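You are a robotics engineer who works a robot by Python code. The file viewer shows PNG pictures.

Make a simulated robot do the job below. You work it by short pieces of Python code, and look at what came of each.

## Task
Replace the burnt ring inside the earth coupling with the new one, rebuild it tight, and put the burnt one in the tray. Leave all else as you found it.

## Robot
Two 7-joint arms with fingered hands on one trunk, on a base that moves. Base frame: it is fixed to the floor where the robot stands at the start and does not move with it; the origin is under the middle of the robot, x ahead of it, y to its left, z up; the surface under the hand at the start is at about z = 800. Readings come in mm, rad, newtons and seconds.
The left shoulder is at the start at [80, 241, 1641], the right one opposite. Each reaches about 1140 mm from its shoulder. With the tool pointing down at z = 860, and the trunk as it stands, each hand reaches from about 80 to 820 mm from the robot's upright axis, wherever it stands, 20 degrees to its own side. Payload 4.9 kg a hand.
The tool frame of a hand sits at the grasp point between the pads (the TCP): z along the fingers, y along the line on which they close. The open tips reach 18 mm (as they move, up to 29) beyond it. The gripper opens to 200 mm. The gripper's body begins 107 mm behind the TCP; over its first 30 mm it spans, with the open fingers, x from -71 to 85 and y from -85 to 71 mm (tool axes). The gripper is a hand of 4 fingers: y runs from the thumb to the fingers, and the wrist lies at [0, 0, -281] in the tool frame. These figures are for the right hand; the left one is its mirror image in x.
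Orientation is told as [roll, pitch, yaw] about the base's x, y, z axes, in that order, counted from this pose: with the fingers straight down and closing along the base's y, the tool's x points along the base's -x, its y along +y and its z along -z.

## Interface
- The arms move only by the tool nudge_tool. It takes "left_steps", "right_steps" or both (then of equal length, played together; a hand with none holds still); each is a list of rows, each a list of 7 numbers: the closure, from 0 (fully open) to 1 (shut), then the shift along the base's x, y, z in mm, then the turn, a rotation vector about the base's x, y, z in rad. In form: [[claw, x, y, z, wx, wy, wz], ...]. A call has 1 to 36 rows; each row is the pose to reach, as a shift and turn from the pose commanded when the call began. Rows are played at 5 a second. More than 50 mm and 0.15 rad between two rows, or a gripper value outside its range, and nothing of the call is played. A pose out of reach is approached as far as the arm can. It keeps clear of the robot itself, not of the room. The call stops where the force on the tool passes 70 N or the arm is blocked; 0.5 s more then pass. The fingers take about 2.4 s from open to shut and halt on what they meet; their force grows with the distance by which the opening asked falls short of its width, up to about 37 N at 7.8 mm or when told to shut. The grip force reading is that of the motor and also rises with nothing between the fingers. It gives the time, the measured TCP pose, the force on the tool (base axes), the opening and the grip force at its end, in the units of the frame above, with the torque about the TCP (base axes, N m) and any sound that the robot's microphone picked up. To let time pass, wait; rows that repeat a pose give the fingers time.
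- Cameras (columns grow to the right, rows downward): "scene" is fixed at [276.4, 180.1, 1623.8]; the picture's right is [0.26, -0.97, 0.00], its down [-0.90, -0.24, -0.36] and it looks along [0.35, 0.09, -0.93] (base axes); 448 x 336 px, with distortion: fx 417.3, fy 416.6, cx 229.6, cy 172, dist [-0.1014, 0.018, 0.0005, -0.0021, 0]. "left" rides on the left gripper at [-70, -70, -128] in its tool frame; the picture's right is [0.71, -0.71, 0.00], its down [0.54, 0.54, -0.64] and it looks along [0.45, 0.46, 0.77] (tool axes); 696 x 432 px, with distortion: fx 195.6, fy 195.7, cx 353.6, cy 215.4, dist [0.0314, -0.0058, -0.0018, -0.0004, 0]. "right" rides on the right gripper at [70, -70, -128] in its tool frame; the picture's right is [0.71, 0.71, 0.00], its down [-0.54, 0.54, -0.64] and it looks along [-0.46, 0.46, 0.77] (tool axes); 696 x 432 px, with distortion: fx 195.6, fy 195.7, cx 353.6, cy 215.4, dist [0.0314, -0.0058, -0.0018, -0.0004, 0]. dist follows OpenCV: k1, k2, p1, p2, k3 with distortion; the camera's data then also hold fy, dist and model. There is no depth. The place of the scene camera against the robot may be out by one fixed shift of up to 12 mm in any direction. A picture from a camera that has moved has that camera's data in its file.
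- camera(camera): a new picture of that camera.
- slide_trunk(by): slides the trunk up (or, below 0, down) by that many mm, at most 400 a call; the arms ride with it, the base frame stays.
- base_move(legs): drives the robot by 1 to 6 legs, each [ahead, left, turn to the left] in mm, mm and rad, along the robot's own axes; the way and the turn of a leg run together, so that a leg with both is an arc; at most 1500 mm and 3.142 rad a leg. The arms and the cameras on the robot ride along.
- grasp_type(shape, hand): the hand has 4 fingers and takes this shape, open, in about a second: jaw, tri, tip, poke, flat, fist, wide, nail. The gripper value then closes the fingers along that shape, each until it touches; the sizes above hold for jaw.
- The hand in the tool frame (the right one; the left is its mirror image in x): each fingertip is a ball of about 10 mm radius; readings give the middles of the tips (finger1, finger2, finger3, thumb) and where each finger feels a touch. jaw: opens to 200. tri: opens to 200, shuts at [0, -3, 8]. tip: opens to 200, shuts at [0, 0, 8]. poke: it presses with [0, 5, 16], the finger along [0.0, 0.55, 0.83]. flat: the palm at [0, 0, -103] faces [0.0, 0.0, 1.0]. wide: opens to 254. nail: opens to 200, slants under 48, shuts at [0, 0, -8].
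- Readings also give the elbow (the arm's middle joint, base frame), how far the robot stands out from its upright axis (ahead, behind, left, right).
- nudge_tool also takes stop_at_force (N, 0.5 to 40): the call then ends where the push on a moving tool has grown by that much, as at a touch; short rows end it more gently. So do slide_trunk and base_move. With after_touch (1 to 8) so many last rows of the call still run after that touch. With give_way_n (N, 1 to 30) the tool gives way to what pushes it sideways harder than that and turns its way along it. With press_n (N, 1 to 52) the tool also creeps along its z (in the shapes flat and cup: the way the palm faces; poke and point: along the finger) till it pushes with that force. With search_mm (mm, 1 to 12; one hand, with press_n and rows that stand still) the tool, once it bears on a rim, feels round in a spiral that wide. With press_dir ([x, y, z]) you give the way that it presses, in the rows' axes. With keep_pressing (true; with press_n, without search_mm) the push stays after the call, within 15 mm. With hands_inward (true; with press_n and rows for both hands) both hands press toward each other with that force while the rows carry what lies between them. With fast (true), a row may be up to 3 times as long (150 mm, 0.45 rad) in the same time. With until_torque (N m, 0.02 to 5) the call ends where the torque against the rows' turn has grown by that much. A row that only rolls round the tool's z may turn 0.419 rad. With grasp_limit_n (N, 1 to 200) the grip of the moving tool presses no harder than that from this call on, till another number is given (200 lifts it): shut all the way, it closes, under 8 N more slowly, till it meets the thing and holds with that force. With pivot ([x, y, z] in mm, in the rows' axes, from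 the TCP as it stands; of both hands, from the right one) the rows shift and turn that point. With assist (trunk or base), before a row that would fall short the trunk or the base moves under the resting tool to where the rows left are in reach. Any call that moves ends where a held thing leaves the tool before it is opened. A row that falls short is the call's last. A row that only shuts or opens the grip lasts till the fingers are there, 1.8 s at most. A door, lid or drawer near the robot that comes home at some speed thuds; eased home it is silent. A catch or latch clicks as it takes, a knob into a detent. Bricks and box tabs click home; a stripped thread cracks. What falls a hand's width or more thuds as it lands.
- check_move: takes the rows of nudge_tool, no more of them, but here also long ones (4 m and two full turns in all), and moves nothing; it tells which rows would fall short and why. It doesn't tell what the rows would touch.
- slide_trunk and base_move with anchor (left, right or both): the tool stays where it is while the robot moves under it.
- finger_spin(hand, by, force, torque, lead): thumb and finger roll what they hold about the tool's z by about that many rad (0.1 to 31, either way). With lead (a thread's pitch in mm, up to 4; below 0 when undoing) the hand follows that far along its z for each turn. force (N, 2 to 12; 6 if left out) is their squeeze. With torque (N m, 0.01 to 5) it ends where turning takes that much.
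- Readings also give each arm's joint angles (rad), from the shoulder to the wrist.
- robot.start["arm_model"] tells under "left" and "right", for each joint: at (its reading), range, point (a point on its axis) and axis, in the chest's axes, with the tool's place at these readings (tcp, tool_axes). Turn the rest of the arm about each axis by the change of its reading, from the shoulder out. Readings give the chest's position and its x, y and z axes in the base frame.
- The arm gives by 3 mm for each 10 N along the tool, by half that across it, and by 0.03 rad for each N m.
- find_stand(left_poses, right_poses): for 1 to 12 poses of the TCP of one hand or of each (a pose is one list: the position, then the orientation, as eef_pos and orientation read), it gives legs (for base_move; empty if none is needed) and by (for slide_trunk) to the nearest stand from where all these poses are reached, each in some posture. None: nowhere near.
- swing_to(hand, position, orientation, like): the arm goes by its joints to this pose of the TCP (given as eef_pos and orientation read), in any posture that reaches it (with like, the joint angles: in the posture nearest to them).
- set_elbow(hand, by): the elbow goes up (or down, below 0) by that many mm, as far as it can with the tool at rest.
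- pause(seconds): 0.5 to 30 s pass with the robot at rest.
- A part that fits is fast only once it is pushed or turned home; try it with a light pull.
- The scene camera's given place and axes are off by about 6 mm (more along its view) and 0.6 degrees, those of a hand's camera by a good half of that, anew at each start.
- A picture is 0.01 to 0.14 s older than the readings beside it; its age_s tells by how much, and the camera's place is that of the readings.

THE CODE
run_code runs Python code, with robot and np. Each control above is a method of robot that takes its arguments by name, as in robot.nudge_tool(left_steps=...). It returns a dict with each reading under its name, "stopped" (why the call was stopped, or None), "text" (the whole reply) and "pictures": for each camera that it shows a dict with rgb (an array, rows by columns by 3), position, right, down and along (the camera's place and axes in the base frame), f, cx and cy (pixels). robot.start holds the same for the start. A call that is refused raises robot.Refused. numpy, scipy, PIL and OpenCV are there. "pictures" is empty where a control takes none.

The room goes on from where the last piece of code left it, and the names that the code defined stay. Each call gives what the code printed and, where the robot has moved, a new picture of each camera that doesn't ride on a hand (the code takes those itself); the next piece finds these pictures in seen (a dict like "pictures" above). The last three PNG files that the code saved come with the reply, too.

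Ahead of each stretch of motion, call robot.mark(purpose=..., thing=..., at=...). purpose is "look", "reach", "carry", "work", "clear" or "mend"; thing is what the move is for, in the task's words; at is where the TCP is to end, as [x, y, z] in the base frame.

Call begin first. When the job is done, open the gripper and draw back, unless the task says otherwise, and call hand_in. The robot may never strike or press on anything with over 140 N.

Request:
begin()

```text
The code runs in /workdir/runs/start0.
t: 0.0
left_eef_pos: [554.0, 451.9, 1055.2]
left_orientation: [0.0, 0.002, 0.001]
left_contact_force: [-0.9, -0.1, 0.0]
left_moment: [-0.01, 0.0, -0.01]
left_opening: 199.9
left_finger_force: 0.1
left_shape: jaw
left_fingertips: [[-110.5, -0.1, 8.2], [0.6, 109.8, 8.6], [110.8, 0.5, 8.5], [0.5, -109.5, 8.3]]
left_joint angles: [0.342, 0.18, 0.089, 1.81, -0.016, -1.986, 1.134]
left_elbow: [194.3, 285.0, 1208.9]
right_eef_pos: [585.2, -45.2, 982.7]
right_orientation: [-0.002, 0.001, 0.0]
right_contact_force: [0.2, 0.5, 0.5]
right_moment: [-0.04, 0.0, 0.03]
right_opening: 199.9
right_finger_force: 0.0
right_shape: jaw
right_fingertips: [[109.1, 0.3, 8.0], [0.4, 108.9, 8.2], [-109.7, 0.1, 7.2], [0.5, -110.2, 7.8]]
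right_joint angles: [-0.195, 0.197, -0.208, 1.609, 0.04, -1.799, -1.162]
right_elbow: [203.1, -209.5, 1211.1]
trunk travel left (down, up): [-659.0, 181.0]
robot x, y, heading: [-2.3, -1.8, 0.003]
stands out: [706.0, 300.0, 572.0, 331.0]
chest position: [6.5, 2.5, 1640.9]
chest axes: [[1.0, 0.0, -0.0034], [0.0, 1.0, -0.0011], [0.0034, 0.0011, 1.0]]
at 0 s; pictures: scene
```

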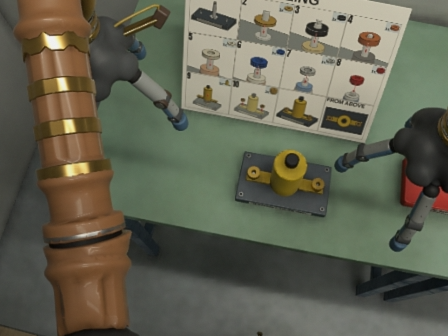

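```python
from PIL import Image
import cv2, json
print(robot.start.keys())
def save(p,name,scale=1):
    im=Image.fromarray(p['rgb'])
    if scale!=1: im=im.resize((int(im.width*scale),int(im.height*scale)),Image.LANCZOS)
    im.save(name)
P={}
for c in ['scene','left','right']:
    r=robot.camera(camera=c)
    p=r['pictures'][c]; P[c]=p
    print(c,{k:v for k,v in p.items() if k!='rgb'})
    save(p,c+'.png',3 if c=='scene' else 2)
print(robot.start['arm_model'])
```

```text
dict_keys(['stopped', 'text', 't', 'left_eef_pos', 'left_orientation', 'left_contact_force', 'left_moment', 'left_opening', 'left_finger_force', 'left_shape', 'left_fingertips', 'left_joint angles', 'left_elbow', 'right_eef_pos', 'right_orientation', 'right_contact_force', 'right_moment', 'right_opening', 'right_finger_force', 'right_shape', 'right_fingertips', 'right_joint angles', 'right_elbow', 'trunk travel left (down, up)', 'robot x, y, heading', 'stands out', 'chest position', 'chest axes', 'pictures', 'arm_model'])
scene {'position': array([ 276.4,  180.1, 1623.8]), 'right': array([ 0.2598, -0.9657,  0.    ]), 'down': array([-0.8991, -0.2419, -0.3647]), 'along': array([ 0.3522,  0.0948, -0.9311]), 'f': 417.3, 'cx': 229.6, 'cy': 172.0, 'fy': 416.6, 'dist': array([-0.1014,  0.018 ,  0.0005, -0.0021,  0.    ]), 'model': 'radial', 'age_s': 0.036}
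left {'position': array([ 623.6,  380.8, 1184.3]), 'right': array([-0.708 , -0.7062,  0.0027]), 'down': array([-0.5402,  0.5441,  0.6419]), 'along': array([-0.4549,  0.4531, -0.7667]), 'f': 195.6, 'cx': 353.6, 'cy': 215.4, 'fy': 195.7, 'dist': array([ 0.0314, -0.0058, -0.0018, -0.0004,  0.    ]), 'model': 'radial', 'age_s': 0.033}
right {'position': array([ 514.7, -114.6, 1109.3]), 'right': array([-7.081e-01,  7.061e-01,  4.000e-04]), 'down': array([0.5415, 0.5427, 0.6421]), 'along': array([ 0.4532,  0.455 , -0.7666]), 'f': 195.6, 'cx': 353.6, 'cy': 215.4, 'fy': 195.7, 'dist': array([ 0.0314, -0.0058, -0.0018, -0.0004,  0.    ]), 'model': 'radial', 'age_s': 0.053}
{'left': {'at': [0.34174, 0.17977, 0.08849, 1.80938, -0.01623, -1.98618, 1.13534], 'range': [[-1.8675, 1.8675], [-1.15192, 2.16421], [-2.56563, 2.56563], [0.03491, 2.56563], [-2.86234, 2.86234], [-2.00713, 2.00713], [-3.00197, 3.00197]], 'point': [[74.1, 239.0, 111.0], [74.4, 239.2, 0.7], [97.5, 247.3, -131.3], [188.2, 283.5, -431.5], [313.1, 340.9, -415.3], [545.3, 449.1, -300.6], [545.7, 449.2, -370.6]], 'axis': [[-0.0034, -0.0011, 1.0], [0.3352, -0.9422, 0.0001], [-0.1717, -0.061, 0.9833], [0.4157, -0.9093, 0.0162], [-0.8272, -0.3855, -0.4087], [0.4218, -0.9067, 0.0014], [-0.0058, -0.0011, 1.0]], 'slides': [False, False, False, False, False, False, False], 'tcp': [547.0, 449.4, -581.3], 'tool_axes': [[-1.0, 0.0, -0.0058], [0.0, 1.0, 0.0011], [0.0058, 0.0011, -1.0]]}, 'right': {'at': [-0.19495, 0.19722, -0.20787, 1.60919, 0.04067, -1.79996, -1.16256], 'range': [[-1.8675, 1.8675], [-1.15192, 2.16421], [-2.56563, 2.56563], [0.03491, 2.56563], [-2.86234, 2.86234], [-2.00713, 2.00713], [-3.00197, 3.00197]], 'point': [[74.1, -242.8, 110.4], [74.4, -242.7, 0.1], [100.7, -237.5, -131.3], [199.2, -209.2, -430.0], [326.6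, -155.9, -439.5], [577.1, -47.5, -374.2], [577.5, -47.4, -444.2]], 'axis': [[0.0034, 0.0011, -1.0], [0.1937, -0.9811, -0.0004], [0.1955, 0.039, -0.9799], [0.388, -0.9208, 0.0408], [0.8925, 0.3864, 0.2326], [0.397, -0.9178, 0.0012], [0.0057, 0.0011, -1.0]], 'slides': [False, False, False, False, False, False, False], 'tcp': [578.7, -47.1, -654.9], 'tool_axes': [[-1.0, 0.0, -0.0057], [-0.0001, 1.0, 0.0011], [0.0057, 0.0011, -1.0]]}}
at 0 s; pictures: scene.png, left.png, right.png
```

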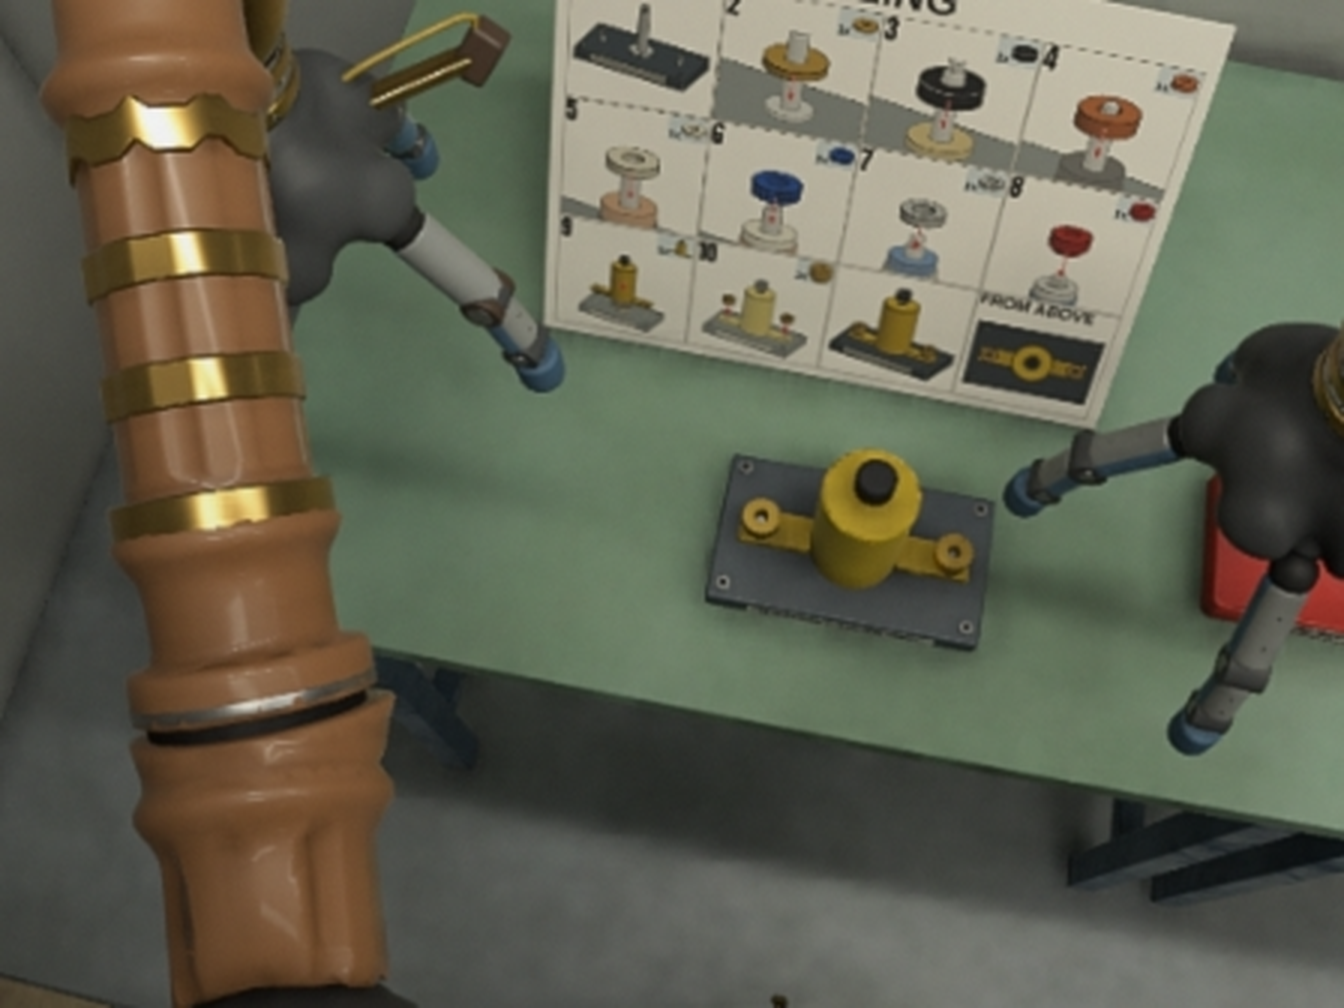

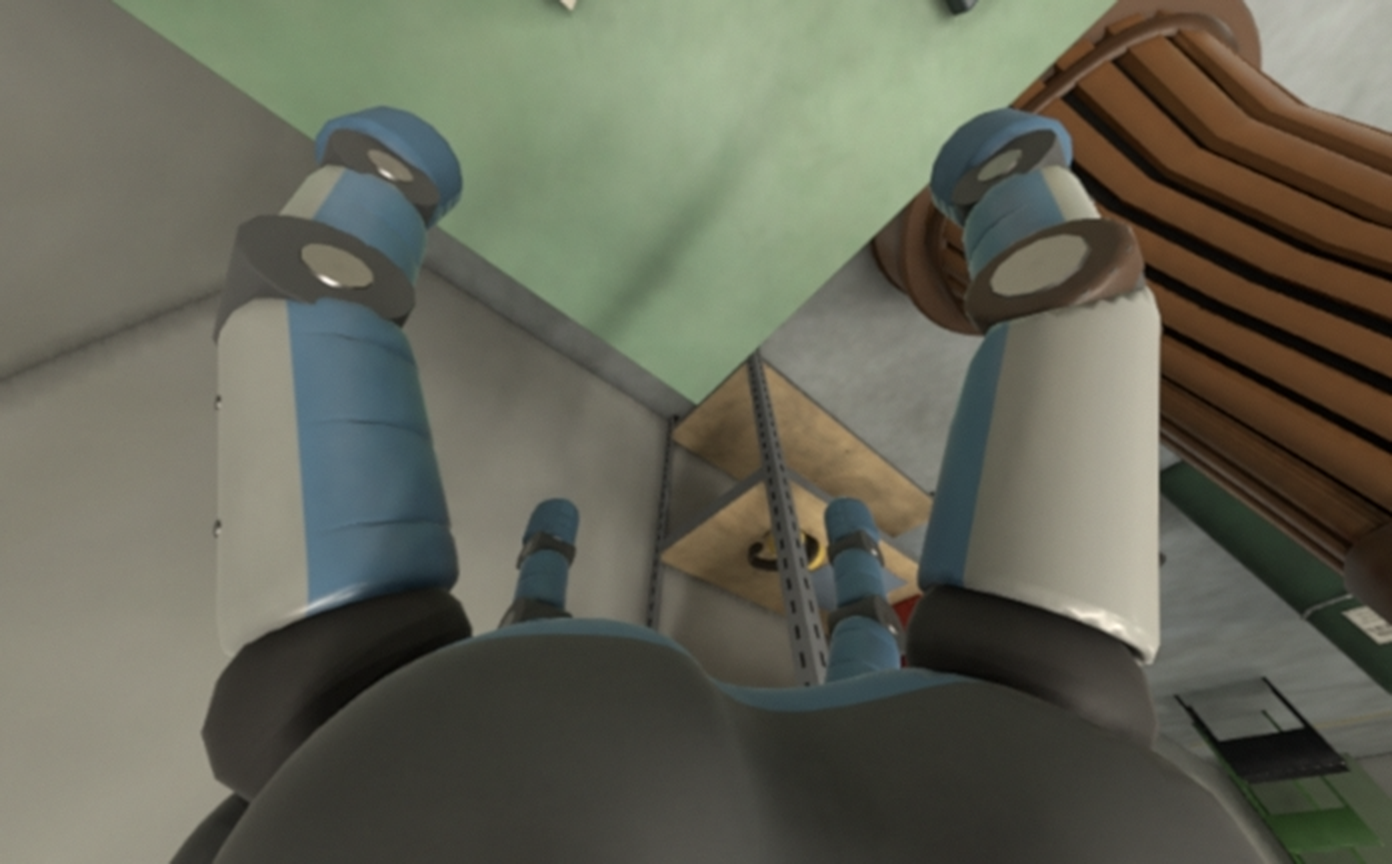

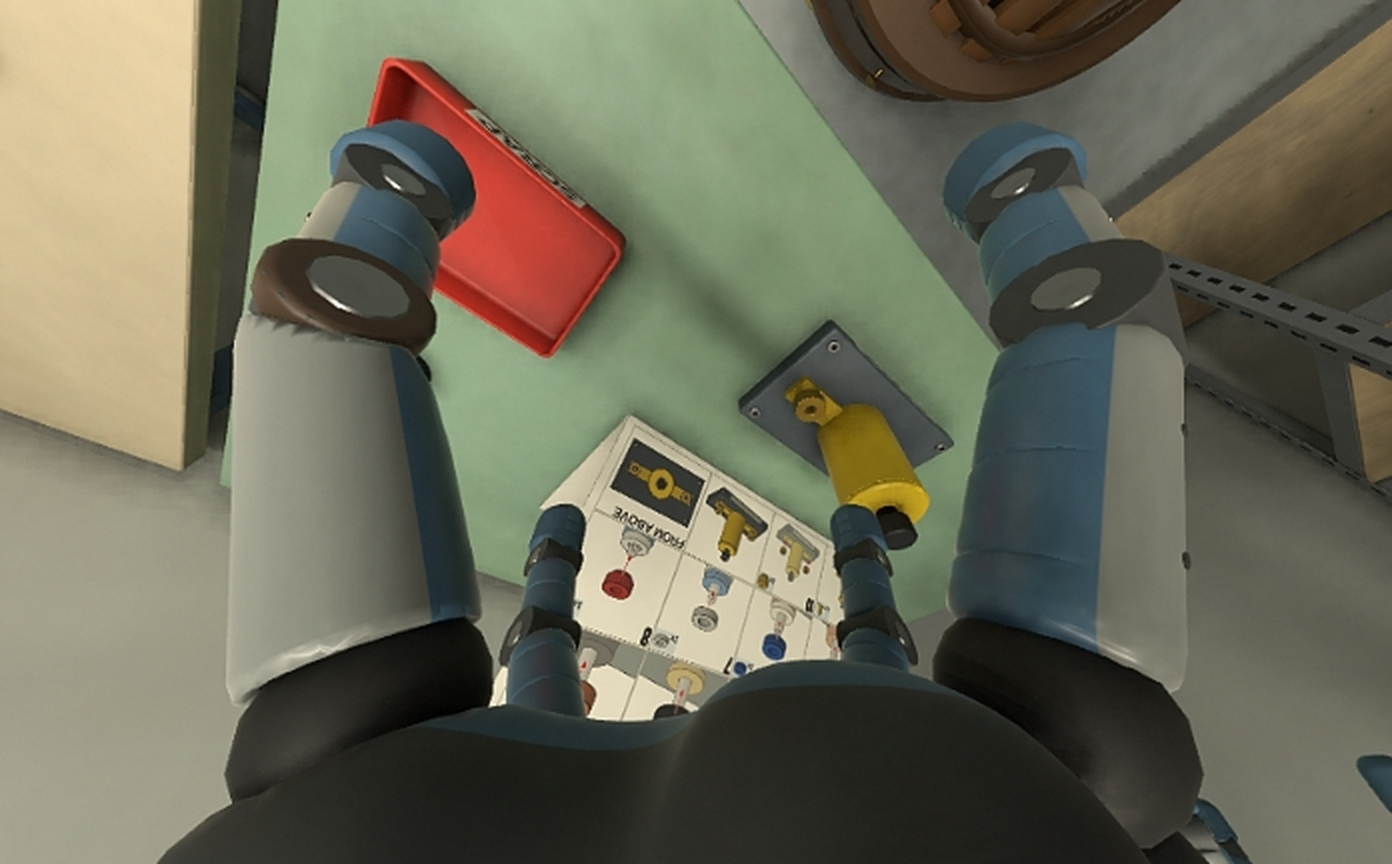

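```python
def K(p): return np.array([[p['f'],0,p['cx']],[0,p['fy'],p['cy']],[0,0,1.]])
def Rm(p): return np.array([p['right'],p['down'],p['along']])
def ray(p,u,v):
    n=cv2.undistortPointsIter(np.array([[[u,v]]],float),K(p),np.array(p['dist']),None,None,(cv2.TERM_CRITERIA_COUNT|cv2.TERM_CRITERIA_EPS,100,1e-9))[0,0]
    d=Rm(p).T@np.array([n[0],n[1],1]); return d/np.linalg.norm(d)
def onz(p,u,v,z):
    d=ray(p,u,v); return p['position']+d*(z-p['position'][2])/d[2]
def proj(p,X):
    X=np.atleast_2d(np.array(X,float)); c=(X-p['position'])@Rm(p).T
    o,_=cv2.projectPoints(c,np.zeros(3),np.zeros(3),K(p),np.array(p['dist'])); return o[:,0,:]
def tri(obs):
    A=np.zeros((3,3));b=np.zeros(3)
    for p,u,v in obs:
        d=ray(p,u,v);M=np.eye(3)-np.outer(d,d);A+=M;b+=M@p['position']
    X=np.linalg.solve(A,b)
    return X,[np.round(proj(p,X)[0]-[u,v],1) for p,u,v in obs]
def shot(c,n=6):
    ps=[robot.camera(camera=c)['pictures'][c] for i in range(n)]
    p=dict(ps[-1]); p['rgb']=np.mean([q['rgb'].astype(float) for q in ps],0).round().astype(np.uint8); return p
def crop(p,box,s,name,grid=True,pts=None,gamma=1):
    from PIL import ImageDraw
    x0,y0,x1,y1=box
    a=p['rgb'][y0:y1,x0:x1]
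    if gamma!=1: a=(255*(a/255.)**gamma).astype(np.uint8)
    im=Image.fromarray(a).resize(((x1-x0)*s,(y1-y0)*s),Image.BICUBIC)
    d=ImageDraw.Draw(im)
    if grid:
        st=10 if (x1-x0)<200 else 20
        for x in range((x0//st+1)*st,x1,st):
            X=(x-x0+.5)*s; d.line([X,0,X,8],fill=(255,0,255)); d.text((X+2,8),str(x),fill=(255,0,255))
        for y in range((y0//st+1)*st,y1,st):
            Y=(y-y0+.5)*s; d.line([0,Y,8,Y],fill=(255,0,255)); d.text((10,Y-4),str(y),fill=(255,0,255))
    if pts is not None:
        for u,v in pts:
            X=(u-x0+.5)*s;Y=(v-y0+.5)*s; d.ellipse([X-1.5,Y-1.5,X+1.5,Y+1.5],fill=(0,255,255))
    im.save(name)
S0=shot('scene');R0=shot('right');L0=shot('left')
print(np.abs(S0['rgb'].astype(int)-P['scene']['rgb']).mean())
crop(S0,(175,0,420,150),6,'a.png')
crop(S0,(225,140,345,225),11,'b.png')
crop(R0,(355,150,490,290),8,'c.png')
```

```text
0.6212554032029478
at 0 s; pictures: a.png, b.png, c.png
```

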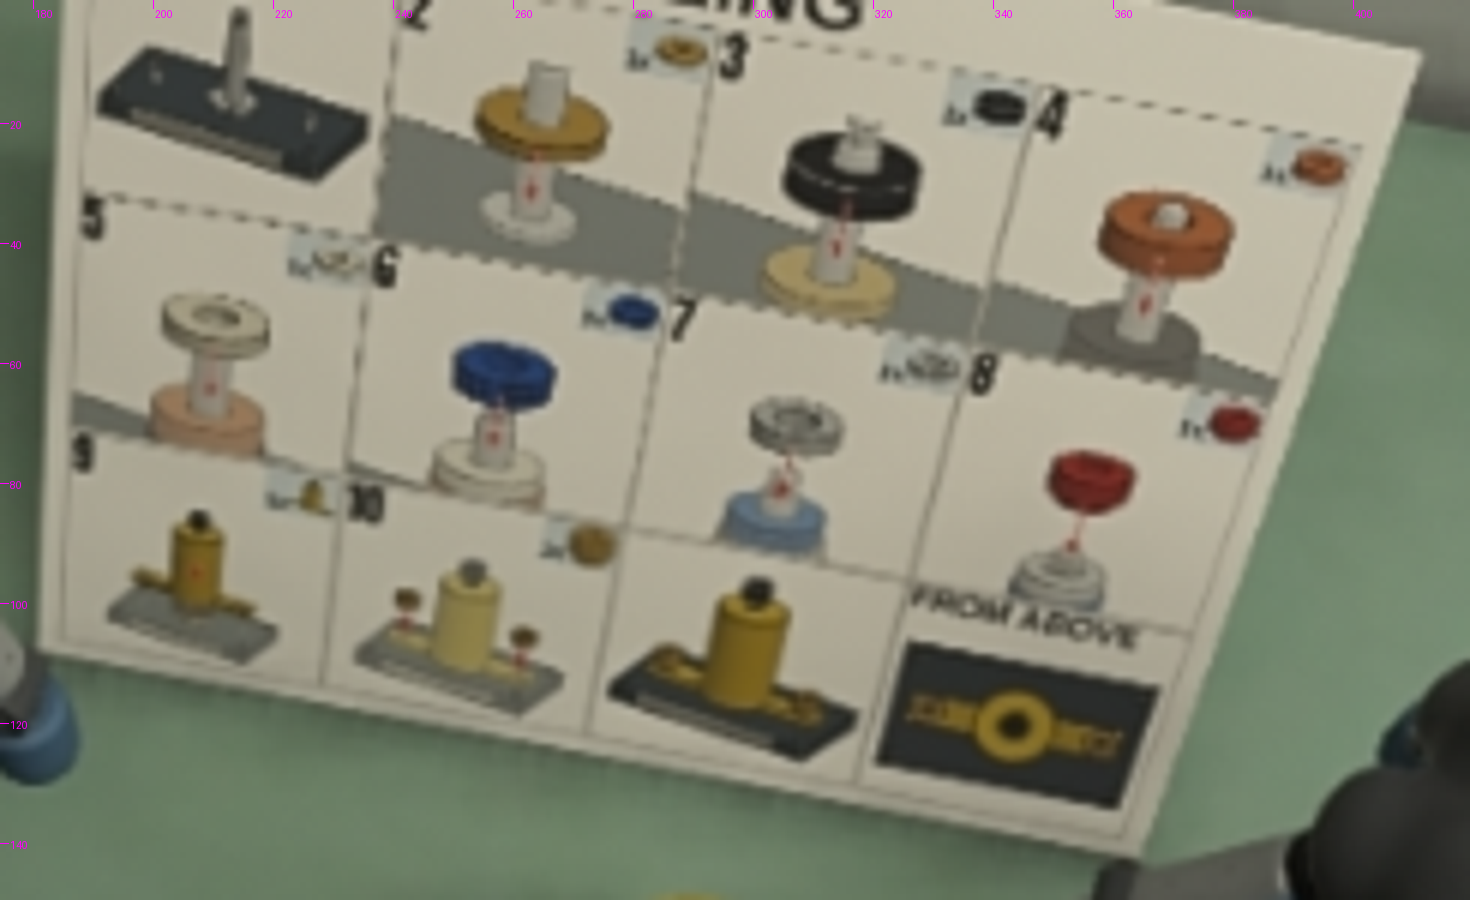

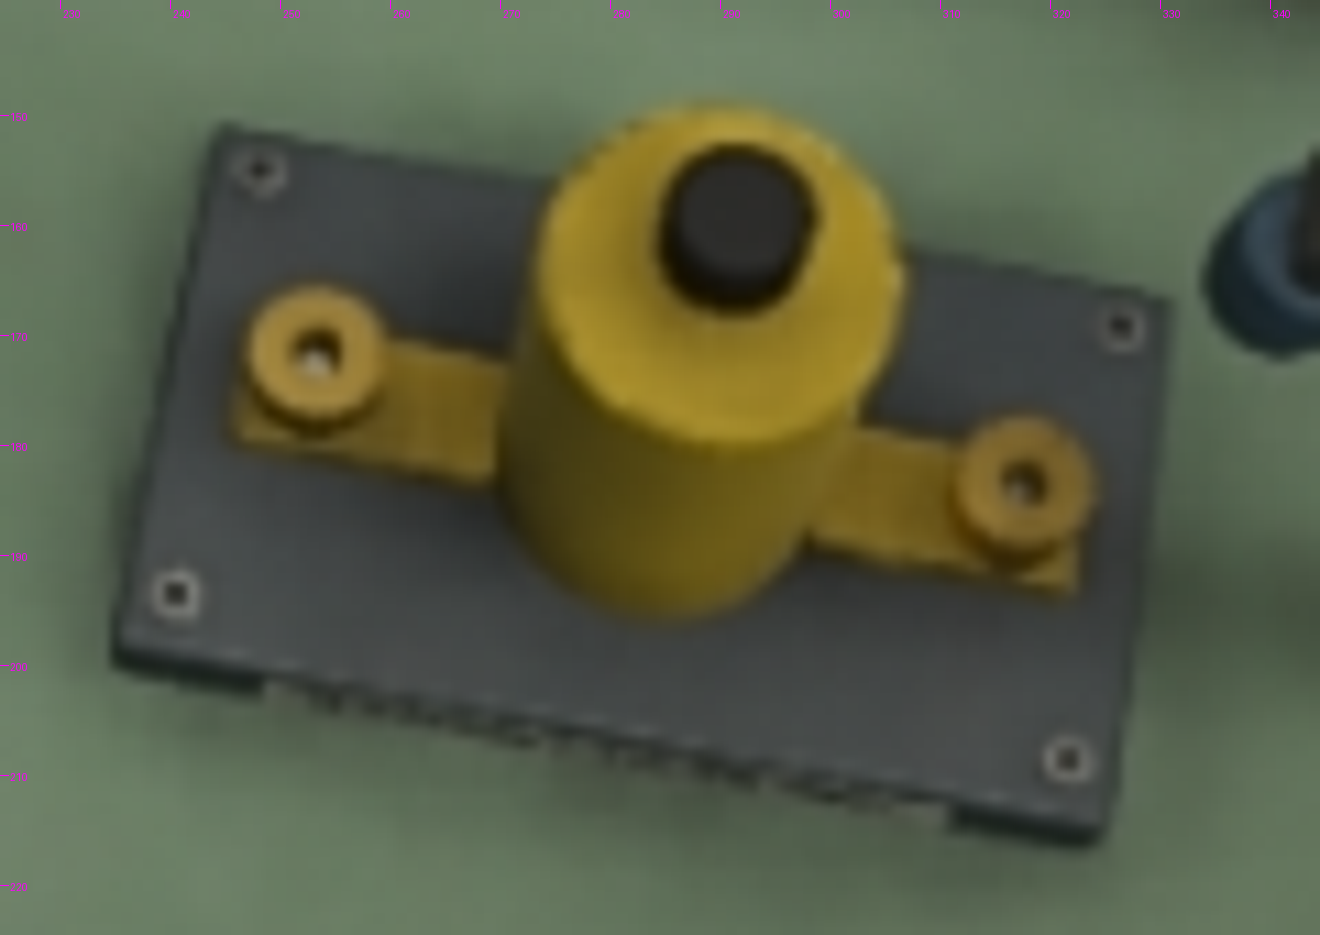

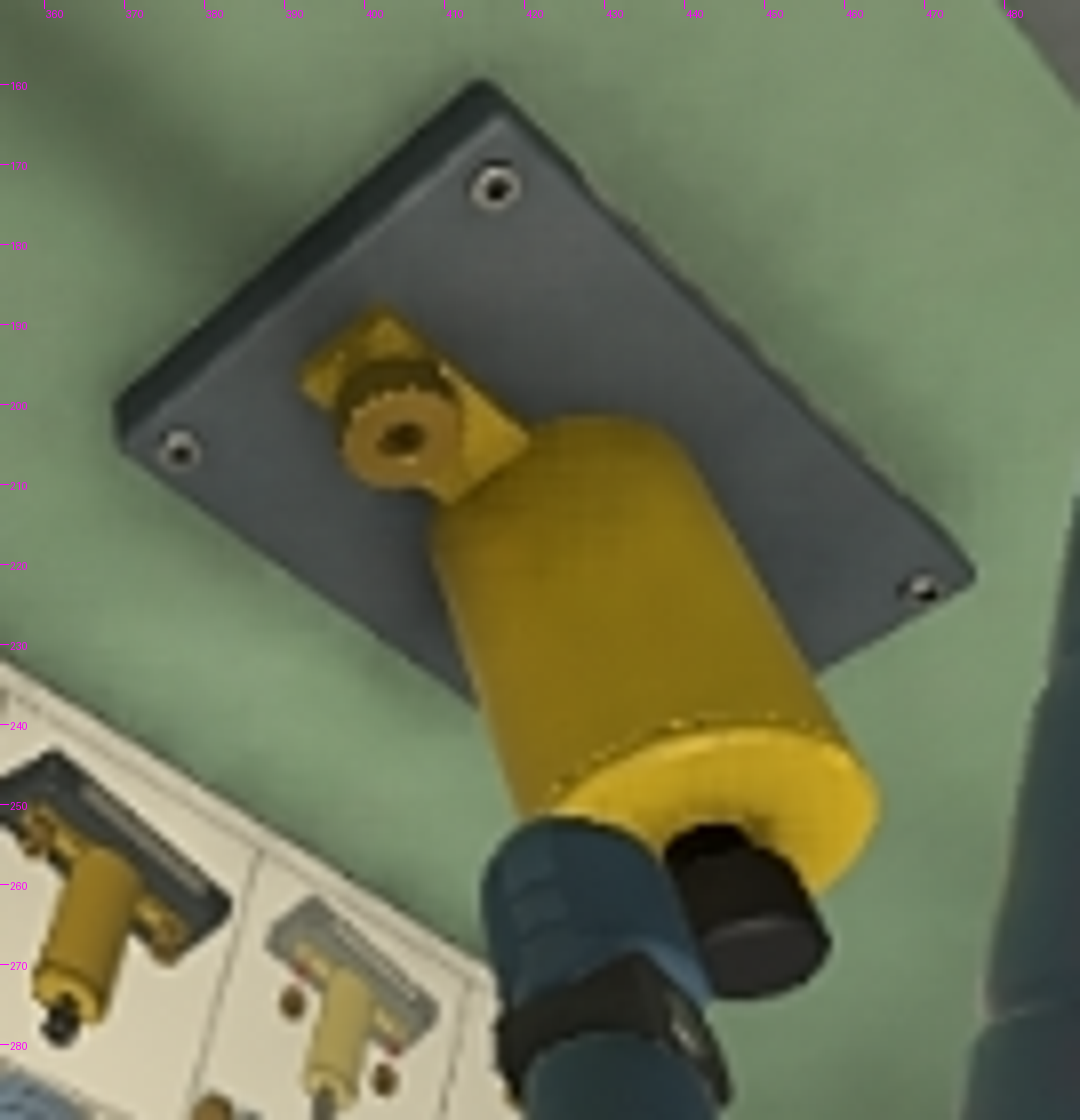

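```python
np.set_printoptions(precision=2,suppress=True,linewidth=150)
sf={'FL':(248.05,154.8),'FR':(326.4,169.1),'NL':(240.5,193.4),'NR':(321.6,208.4),'nutL':(253.2,171.5),'nutR':(317.6,183.5),'knob':(291.9,158.6)}
rf={'NR':(416.5,172.9),'FR':(376.9,206),'NL':(469.8,223.3),'nutR':(404.75,204.25),'knob':(450.1,269.3)}
for k in rf: print(k,tri([(S0,*sf[k]),(R0,*rf[k])]))
for k in sf: print(k,onz(S0,*sf[k],815))
for k in rf: print(k,onz(R0,*rf[k],815))
print('black thing',onz(R0,212,185,805))
for uv in [(192,30),(312,118),(275,178),(210,30)]: print('tray',onz(R0,*uv,825))
print('sheet',onz(R0,314,208,800),onz(R0,271,251,800),onz(S0,365,142,800),onz(S0,181.5,108,800),onz(L0,285,4,800))
print('table',onz(R0,370,0,800),onz(R0,480,150,800),onz(R0,138,0,800),onz(R0,110,242,800),onz(L0,348,202,800),onz(L0,58,0,800),onz(L0,555,0,800))
crop(R0,(170,20,330,220),6,'a.png')
crop(R0,(230,190,430,370),6,'b.png')
crop(S0,(330,60,448,260),6,'c.png')
```

```text
NR (array([550.  ,  63.03, 824.78]), [array([0. , 0.4]), array([-0.3,  0.5])])
FR (array([637.41,  68.93, 824.08]), [array([-0.,  0.]), array([-0.,  0.])])
NL (array([538.09, 227.86, 825.8 ]), [array([-0. ,  0.5]), array([-0.4,  0.5])])
nutR (array([592.03,  83.79, 847.41]), [array([ 0. , -0.1]), array([ 0.1, -0.1])])
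knob (array([585.89, 149.07, 945.46]), [array([-0.1,  0.2]), array([-0.2,  0.3])])
FL [630.32 234.9  815.  ]
FR [641.55  67.66 815.  ]
NL [542.74 228.75 815.  ]
NR [554.21  61.79 815.  ]
nutL [596.2  215.24 815.  ]
nutR [604.98  79.76 815.  ]
knob [646.02 143.1  815.  ]
NR [550.39  68.75 815.  ]
FR [641.27  74.76 815.  ]
NL [537.93 240.25 815.  ]
nutR [601.83 108.43 815.  ]
knob [641.67 358.46 815.  ]
black thing [ 822.81 -160.49  805.  ]
tray [ 624.83 -241.04  825.  ]
tray [ 602.86 -104.25  825.  ]
tray [717.32 -92.06 825.  ]
tray [ 611.52 -228.2   825.  ]
sheet [739.93  -0.46 800.  ] [918.2    7.61 800.  ] [734.79  -6.75 800.  ] [710.28 409.58 800.  ] [716.81 414.18 800.  ]
table [ 476.08 -128.47  800.  ] [459.18 115.35 800.  ] [ 650.21 -298.81  800.  ] [1140.61 -260.97  800.  ] [435.09 587.51 800.  ] [925.3  621.36 800.  ] [467.03 162.72 800.  ]
at 0 s; pictures: a.png, b.png, c.png
```

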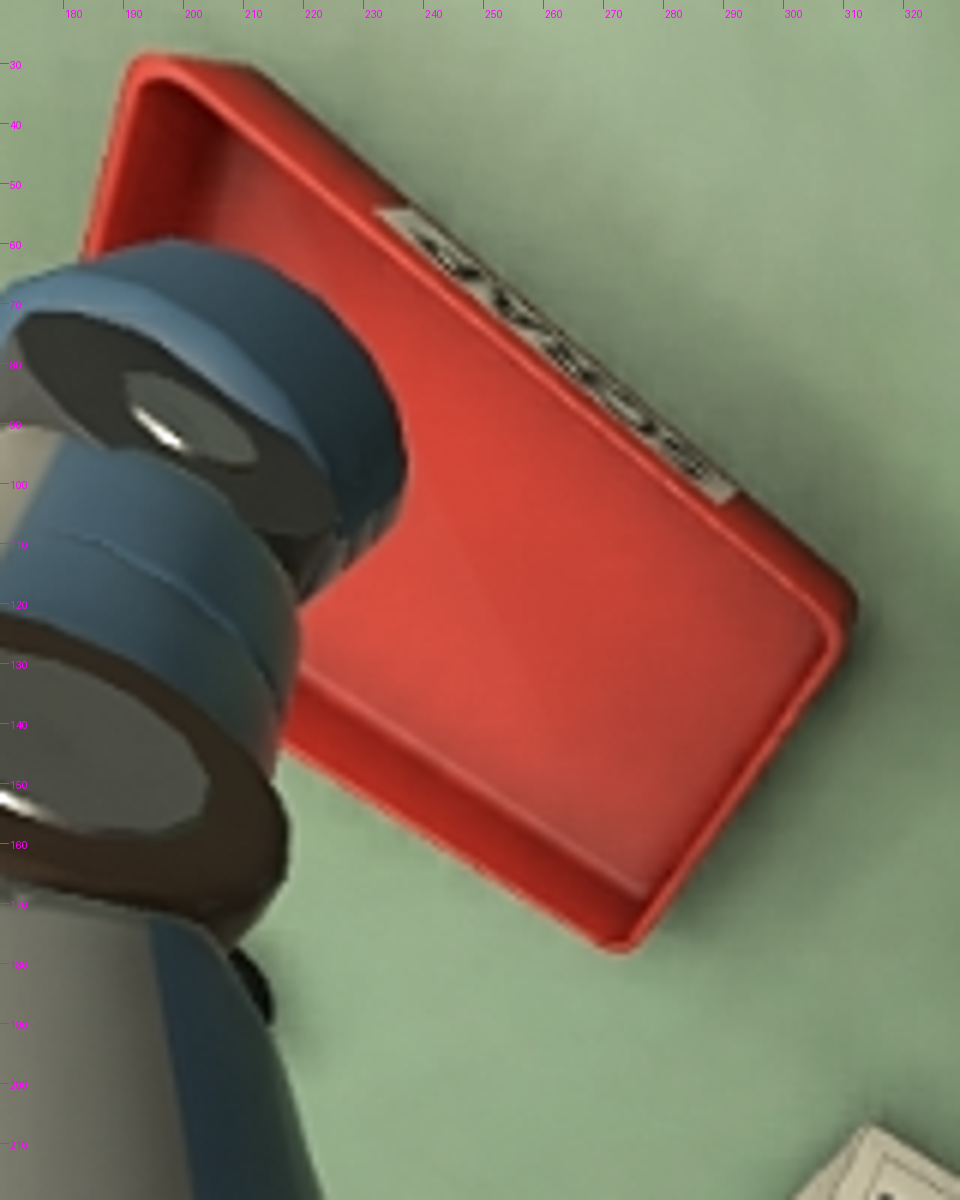

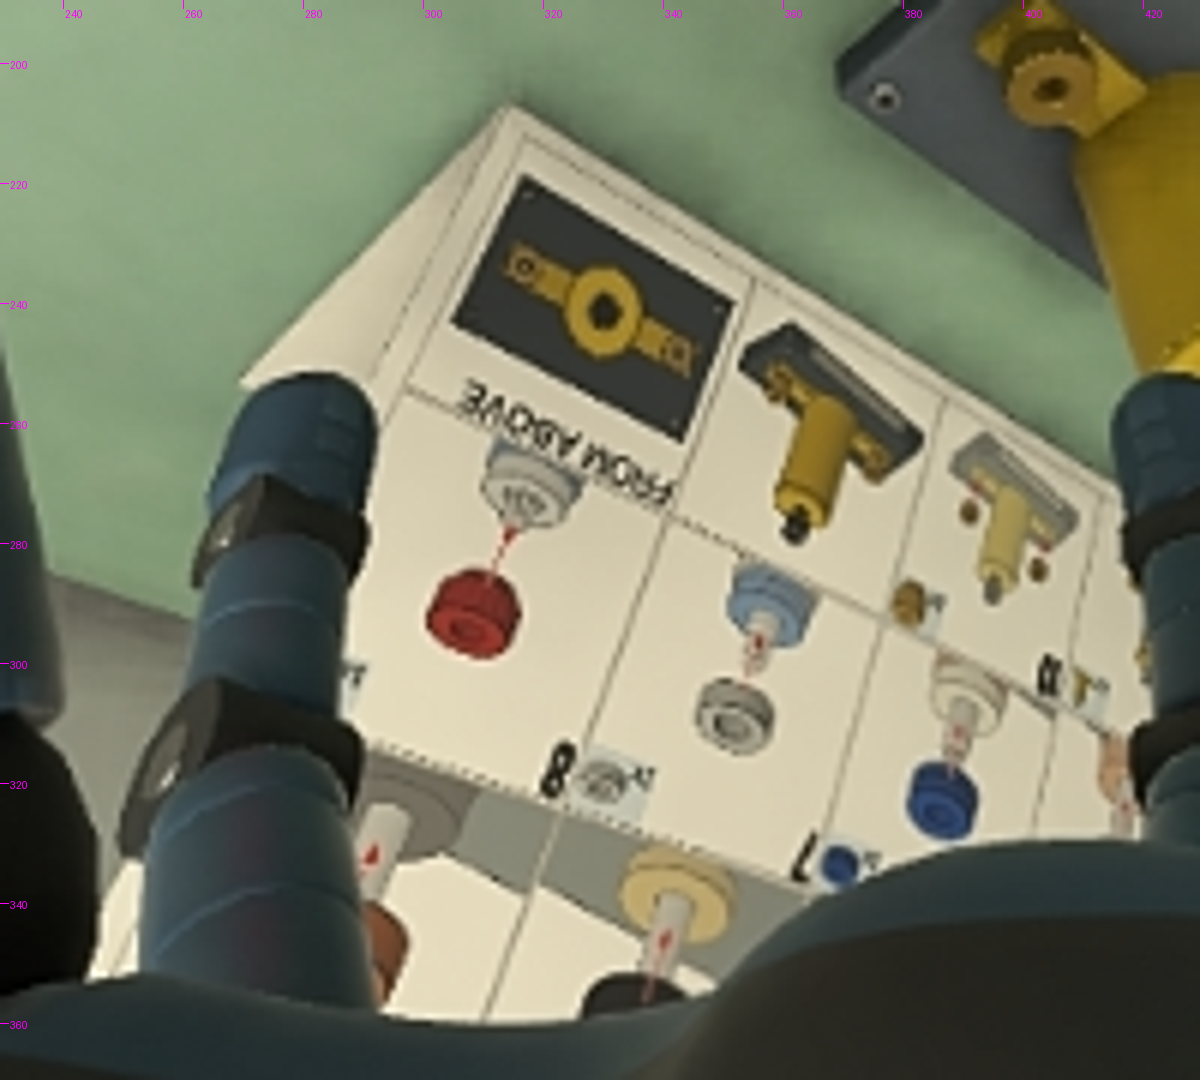

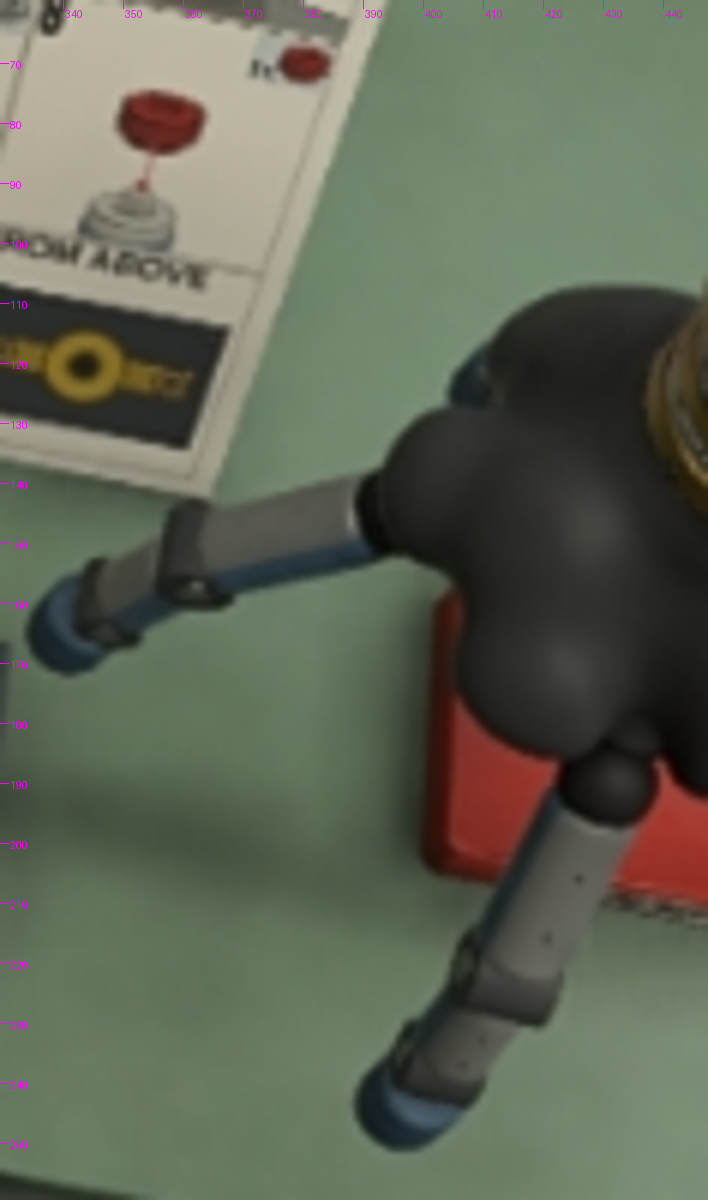

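```python
robot.mark(purpose="reach",thing="right knurled nut of the coupling",at=[592,84,850])
r=robot.grasp_type(shape='tip',hand='right')
print(r['text'])
R1=shot('right'); save(R1,'a.png',2)
S1=shot('scene'); save(S1,'b.png',3)
```

```text
t: 0.9
left_eef_pos: [554.4, 451.7, 1055.1]
left_orientation: [0.0, 0.002, 0.001]
left_contact_force: [-0.3, -0.3, 0.0]
left_moment: [0.0, 0.02, -0.02]
left_opening: 199.9
left_finger_force: 0.0
left_shape: jaw
left_fingertips: [[-110.5, -0.1, 8.2], [0.6, 109.8, 8.6], [110.8, 0.5, 8.5], [0.5, -109.5, 8.3]]
left_joint angles: [0.342, 0.182, 0.089, 1.806, -0.016, -1.986, 1.136]
left_elbow: [194.8, 284.6, 1210.6]
right_eef_pos: [585.3, -45.3, 983.0]
right_orientation: [-0.002, 0.001, 0.0]
right_contact_force: [-0.4, -0.6, 0.2]
right_moment: [0.02, -0.02, 0.03]
right_opening: 199.9
right_finger_force: 0.1
right_shape: tip
right_fingertips: [[144.1, 0.5, -11.3], [0.4, 108.9, 8.2], [-144.1, 0.4, -12.3], [0.5, -110.2, 7.8]]
right_joint angles: [-0.195, 0.199, -0.208, 1.607, 0.04, -1.801, -1.162]
right_elbow: [203.7, -206.4, 1212.1]
trunk travel left (down, up): [-659.0, 181.0]
robot x, y, heading: [-2.3, -1.8, 0.003]
stands out: [743.0, 300.0, 572.0, 331.0]
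chest position: [6.4, 2.5, 1640.9]
chest axes: [[1.0, 0.0, -0.0034], [0.0, 1.0, -0.0011], [0.0034, 0.0011, 1.0]]
at 1 s; pictures: scene, a.png, b.png
```

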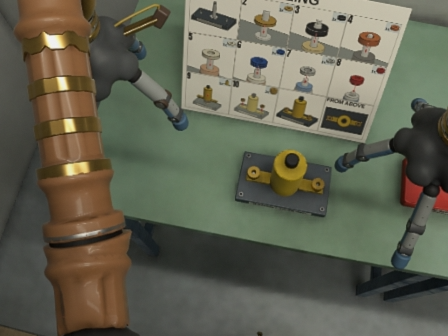

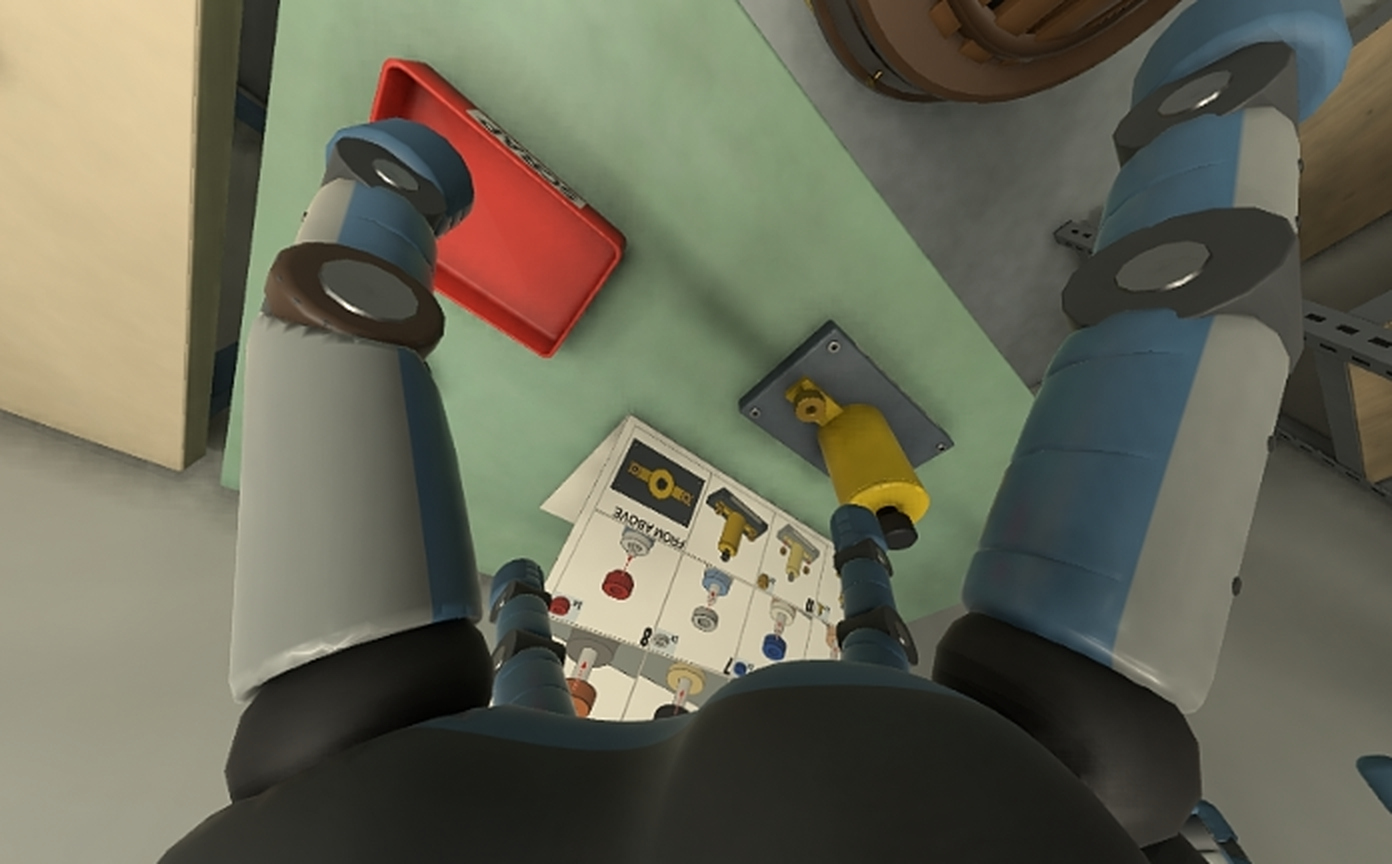

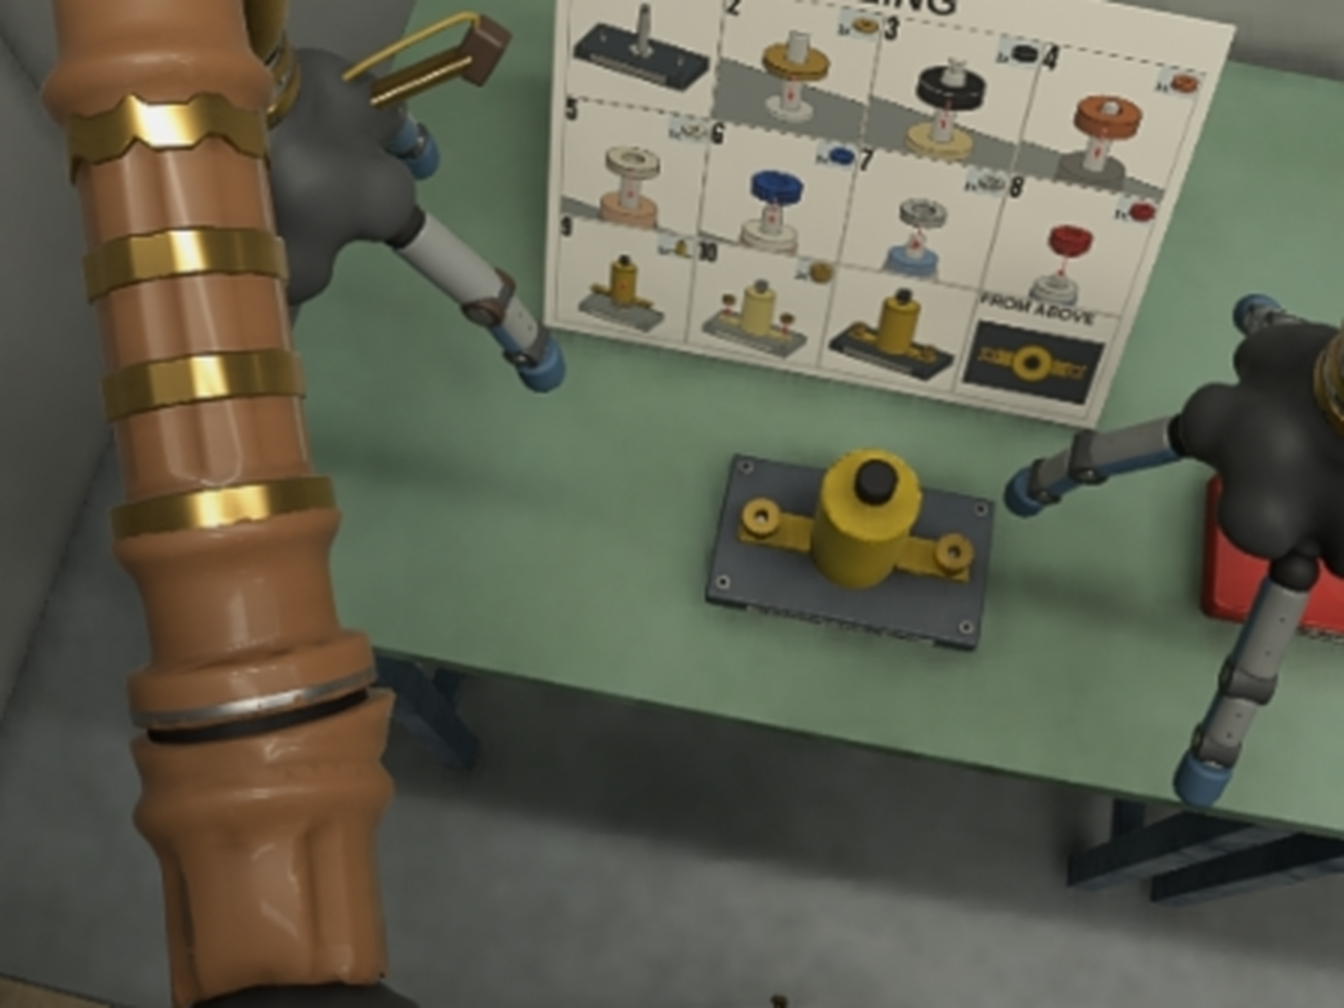

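```python
from scipy.spatial.transform import Rotation as Rot
R_0=np.diag([-1.,1,-1])
def Rtool(rpy): return Rot.from_euler('xyz',rpy).as_matrix()@R_0
def onplane(p,u,v,ax,val):
    d=ray(p,u,v); return p['position']+d*(val-p['position'][ax])/d[ax]
tcp=np.array(r['right_eef_pos']);Rt=Rtool(r['right_orientation'])
tips=np.array(r['right_fingertips'])@Rt.T+tcp
print(tips, proj(S1,tips), proj(R1,tips))
for uv in [(1293,573),(1250,683),(1215,750),(1203,780)]:
    print((onplane(S1,uv[0]/3-.33,uv[1]/3-.33,1,-45.3)-tcp)@Rt)
for uv in [(1185,432),(1087,455),(1045,483),(1025,493)]:
    print((onplane(S1,uv[0]/3-.33,uv[1]/3-.33,0,585.3)-tcp)@Rt)
def circ(c,rad,n=36):
    a=np.linspace(0,2*np.pi,n,endpoint=False); return np.c_[c[0]+rad*np.cos(a),c[1]+rad*np.sin(a),np.full(n,c[2])]
pts=np.r_[circ([586,149,919],29.5),circ([586,149,823],29.5),circ([586,149,945.5],11.5,16),circ([592,83.8,847.4],12,16)]
crop(S1,(225,140,345,225),11,'a.png',pts=proj(S1,pts))
crop(R1,(355,150,490,290),8,'b.png',pts=proj(R1,pts))
crop(S1,(325,90,448,280),6,'c.png',pts=proj(S1,tips))
```

```text
[[ 441.21  -44.78  994.44]
 [ 584.89   63.58  974.58]
 [ 729.41  -44.88  995.16]
 [ 584.79 -155.52  975.42]] [[399.59 260.76]
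 [343.05 164.72]
 [417.59 102.71]
 [468.17 195.89]] [[591.96  36.07]
 [422.85 259.04]
 [259.97 288.89]
 [218.17  93.34]]
[ 57.86  -0.2  -99.26]
[102.59  -0.12 -61.09]
[129.12  -0.05 -25.34]
[142.69  -0.03 -13.85]
[   0.1    59.92 -102.14]
[  0.05  94.65 -54.64]
[  0.01 105.38 -10.7 ]
[ -0.01 112.03   7.92]
at 1 s; pictures: a.png, b.png, c.png
```

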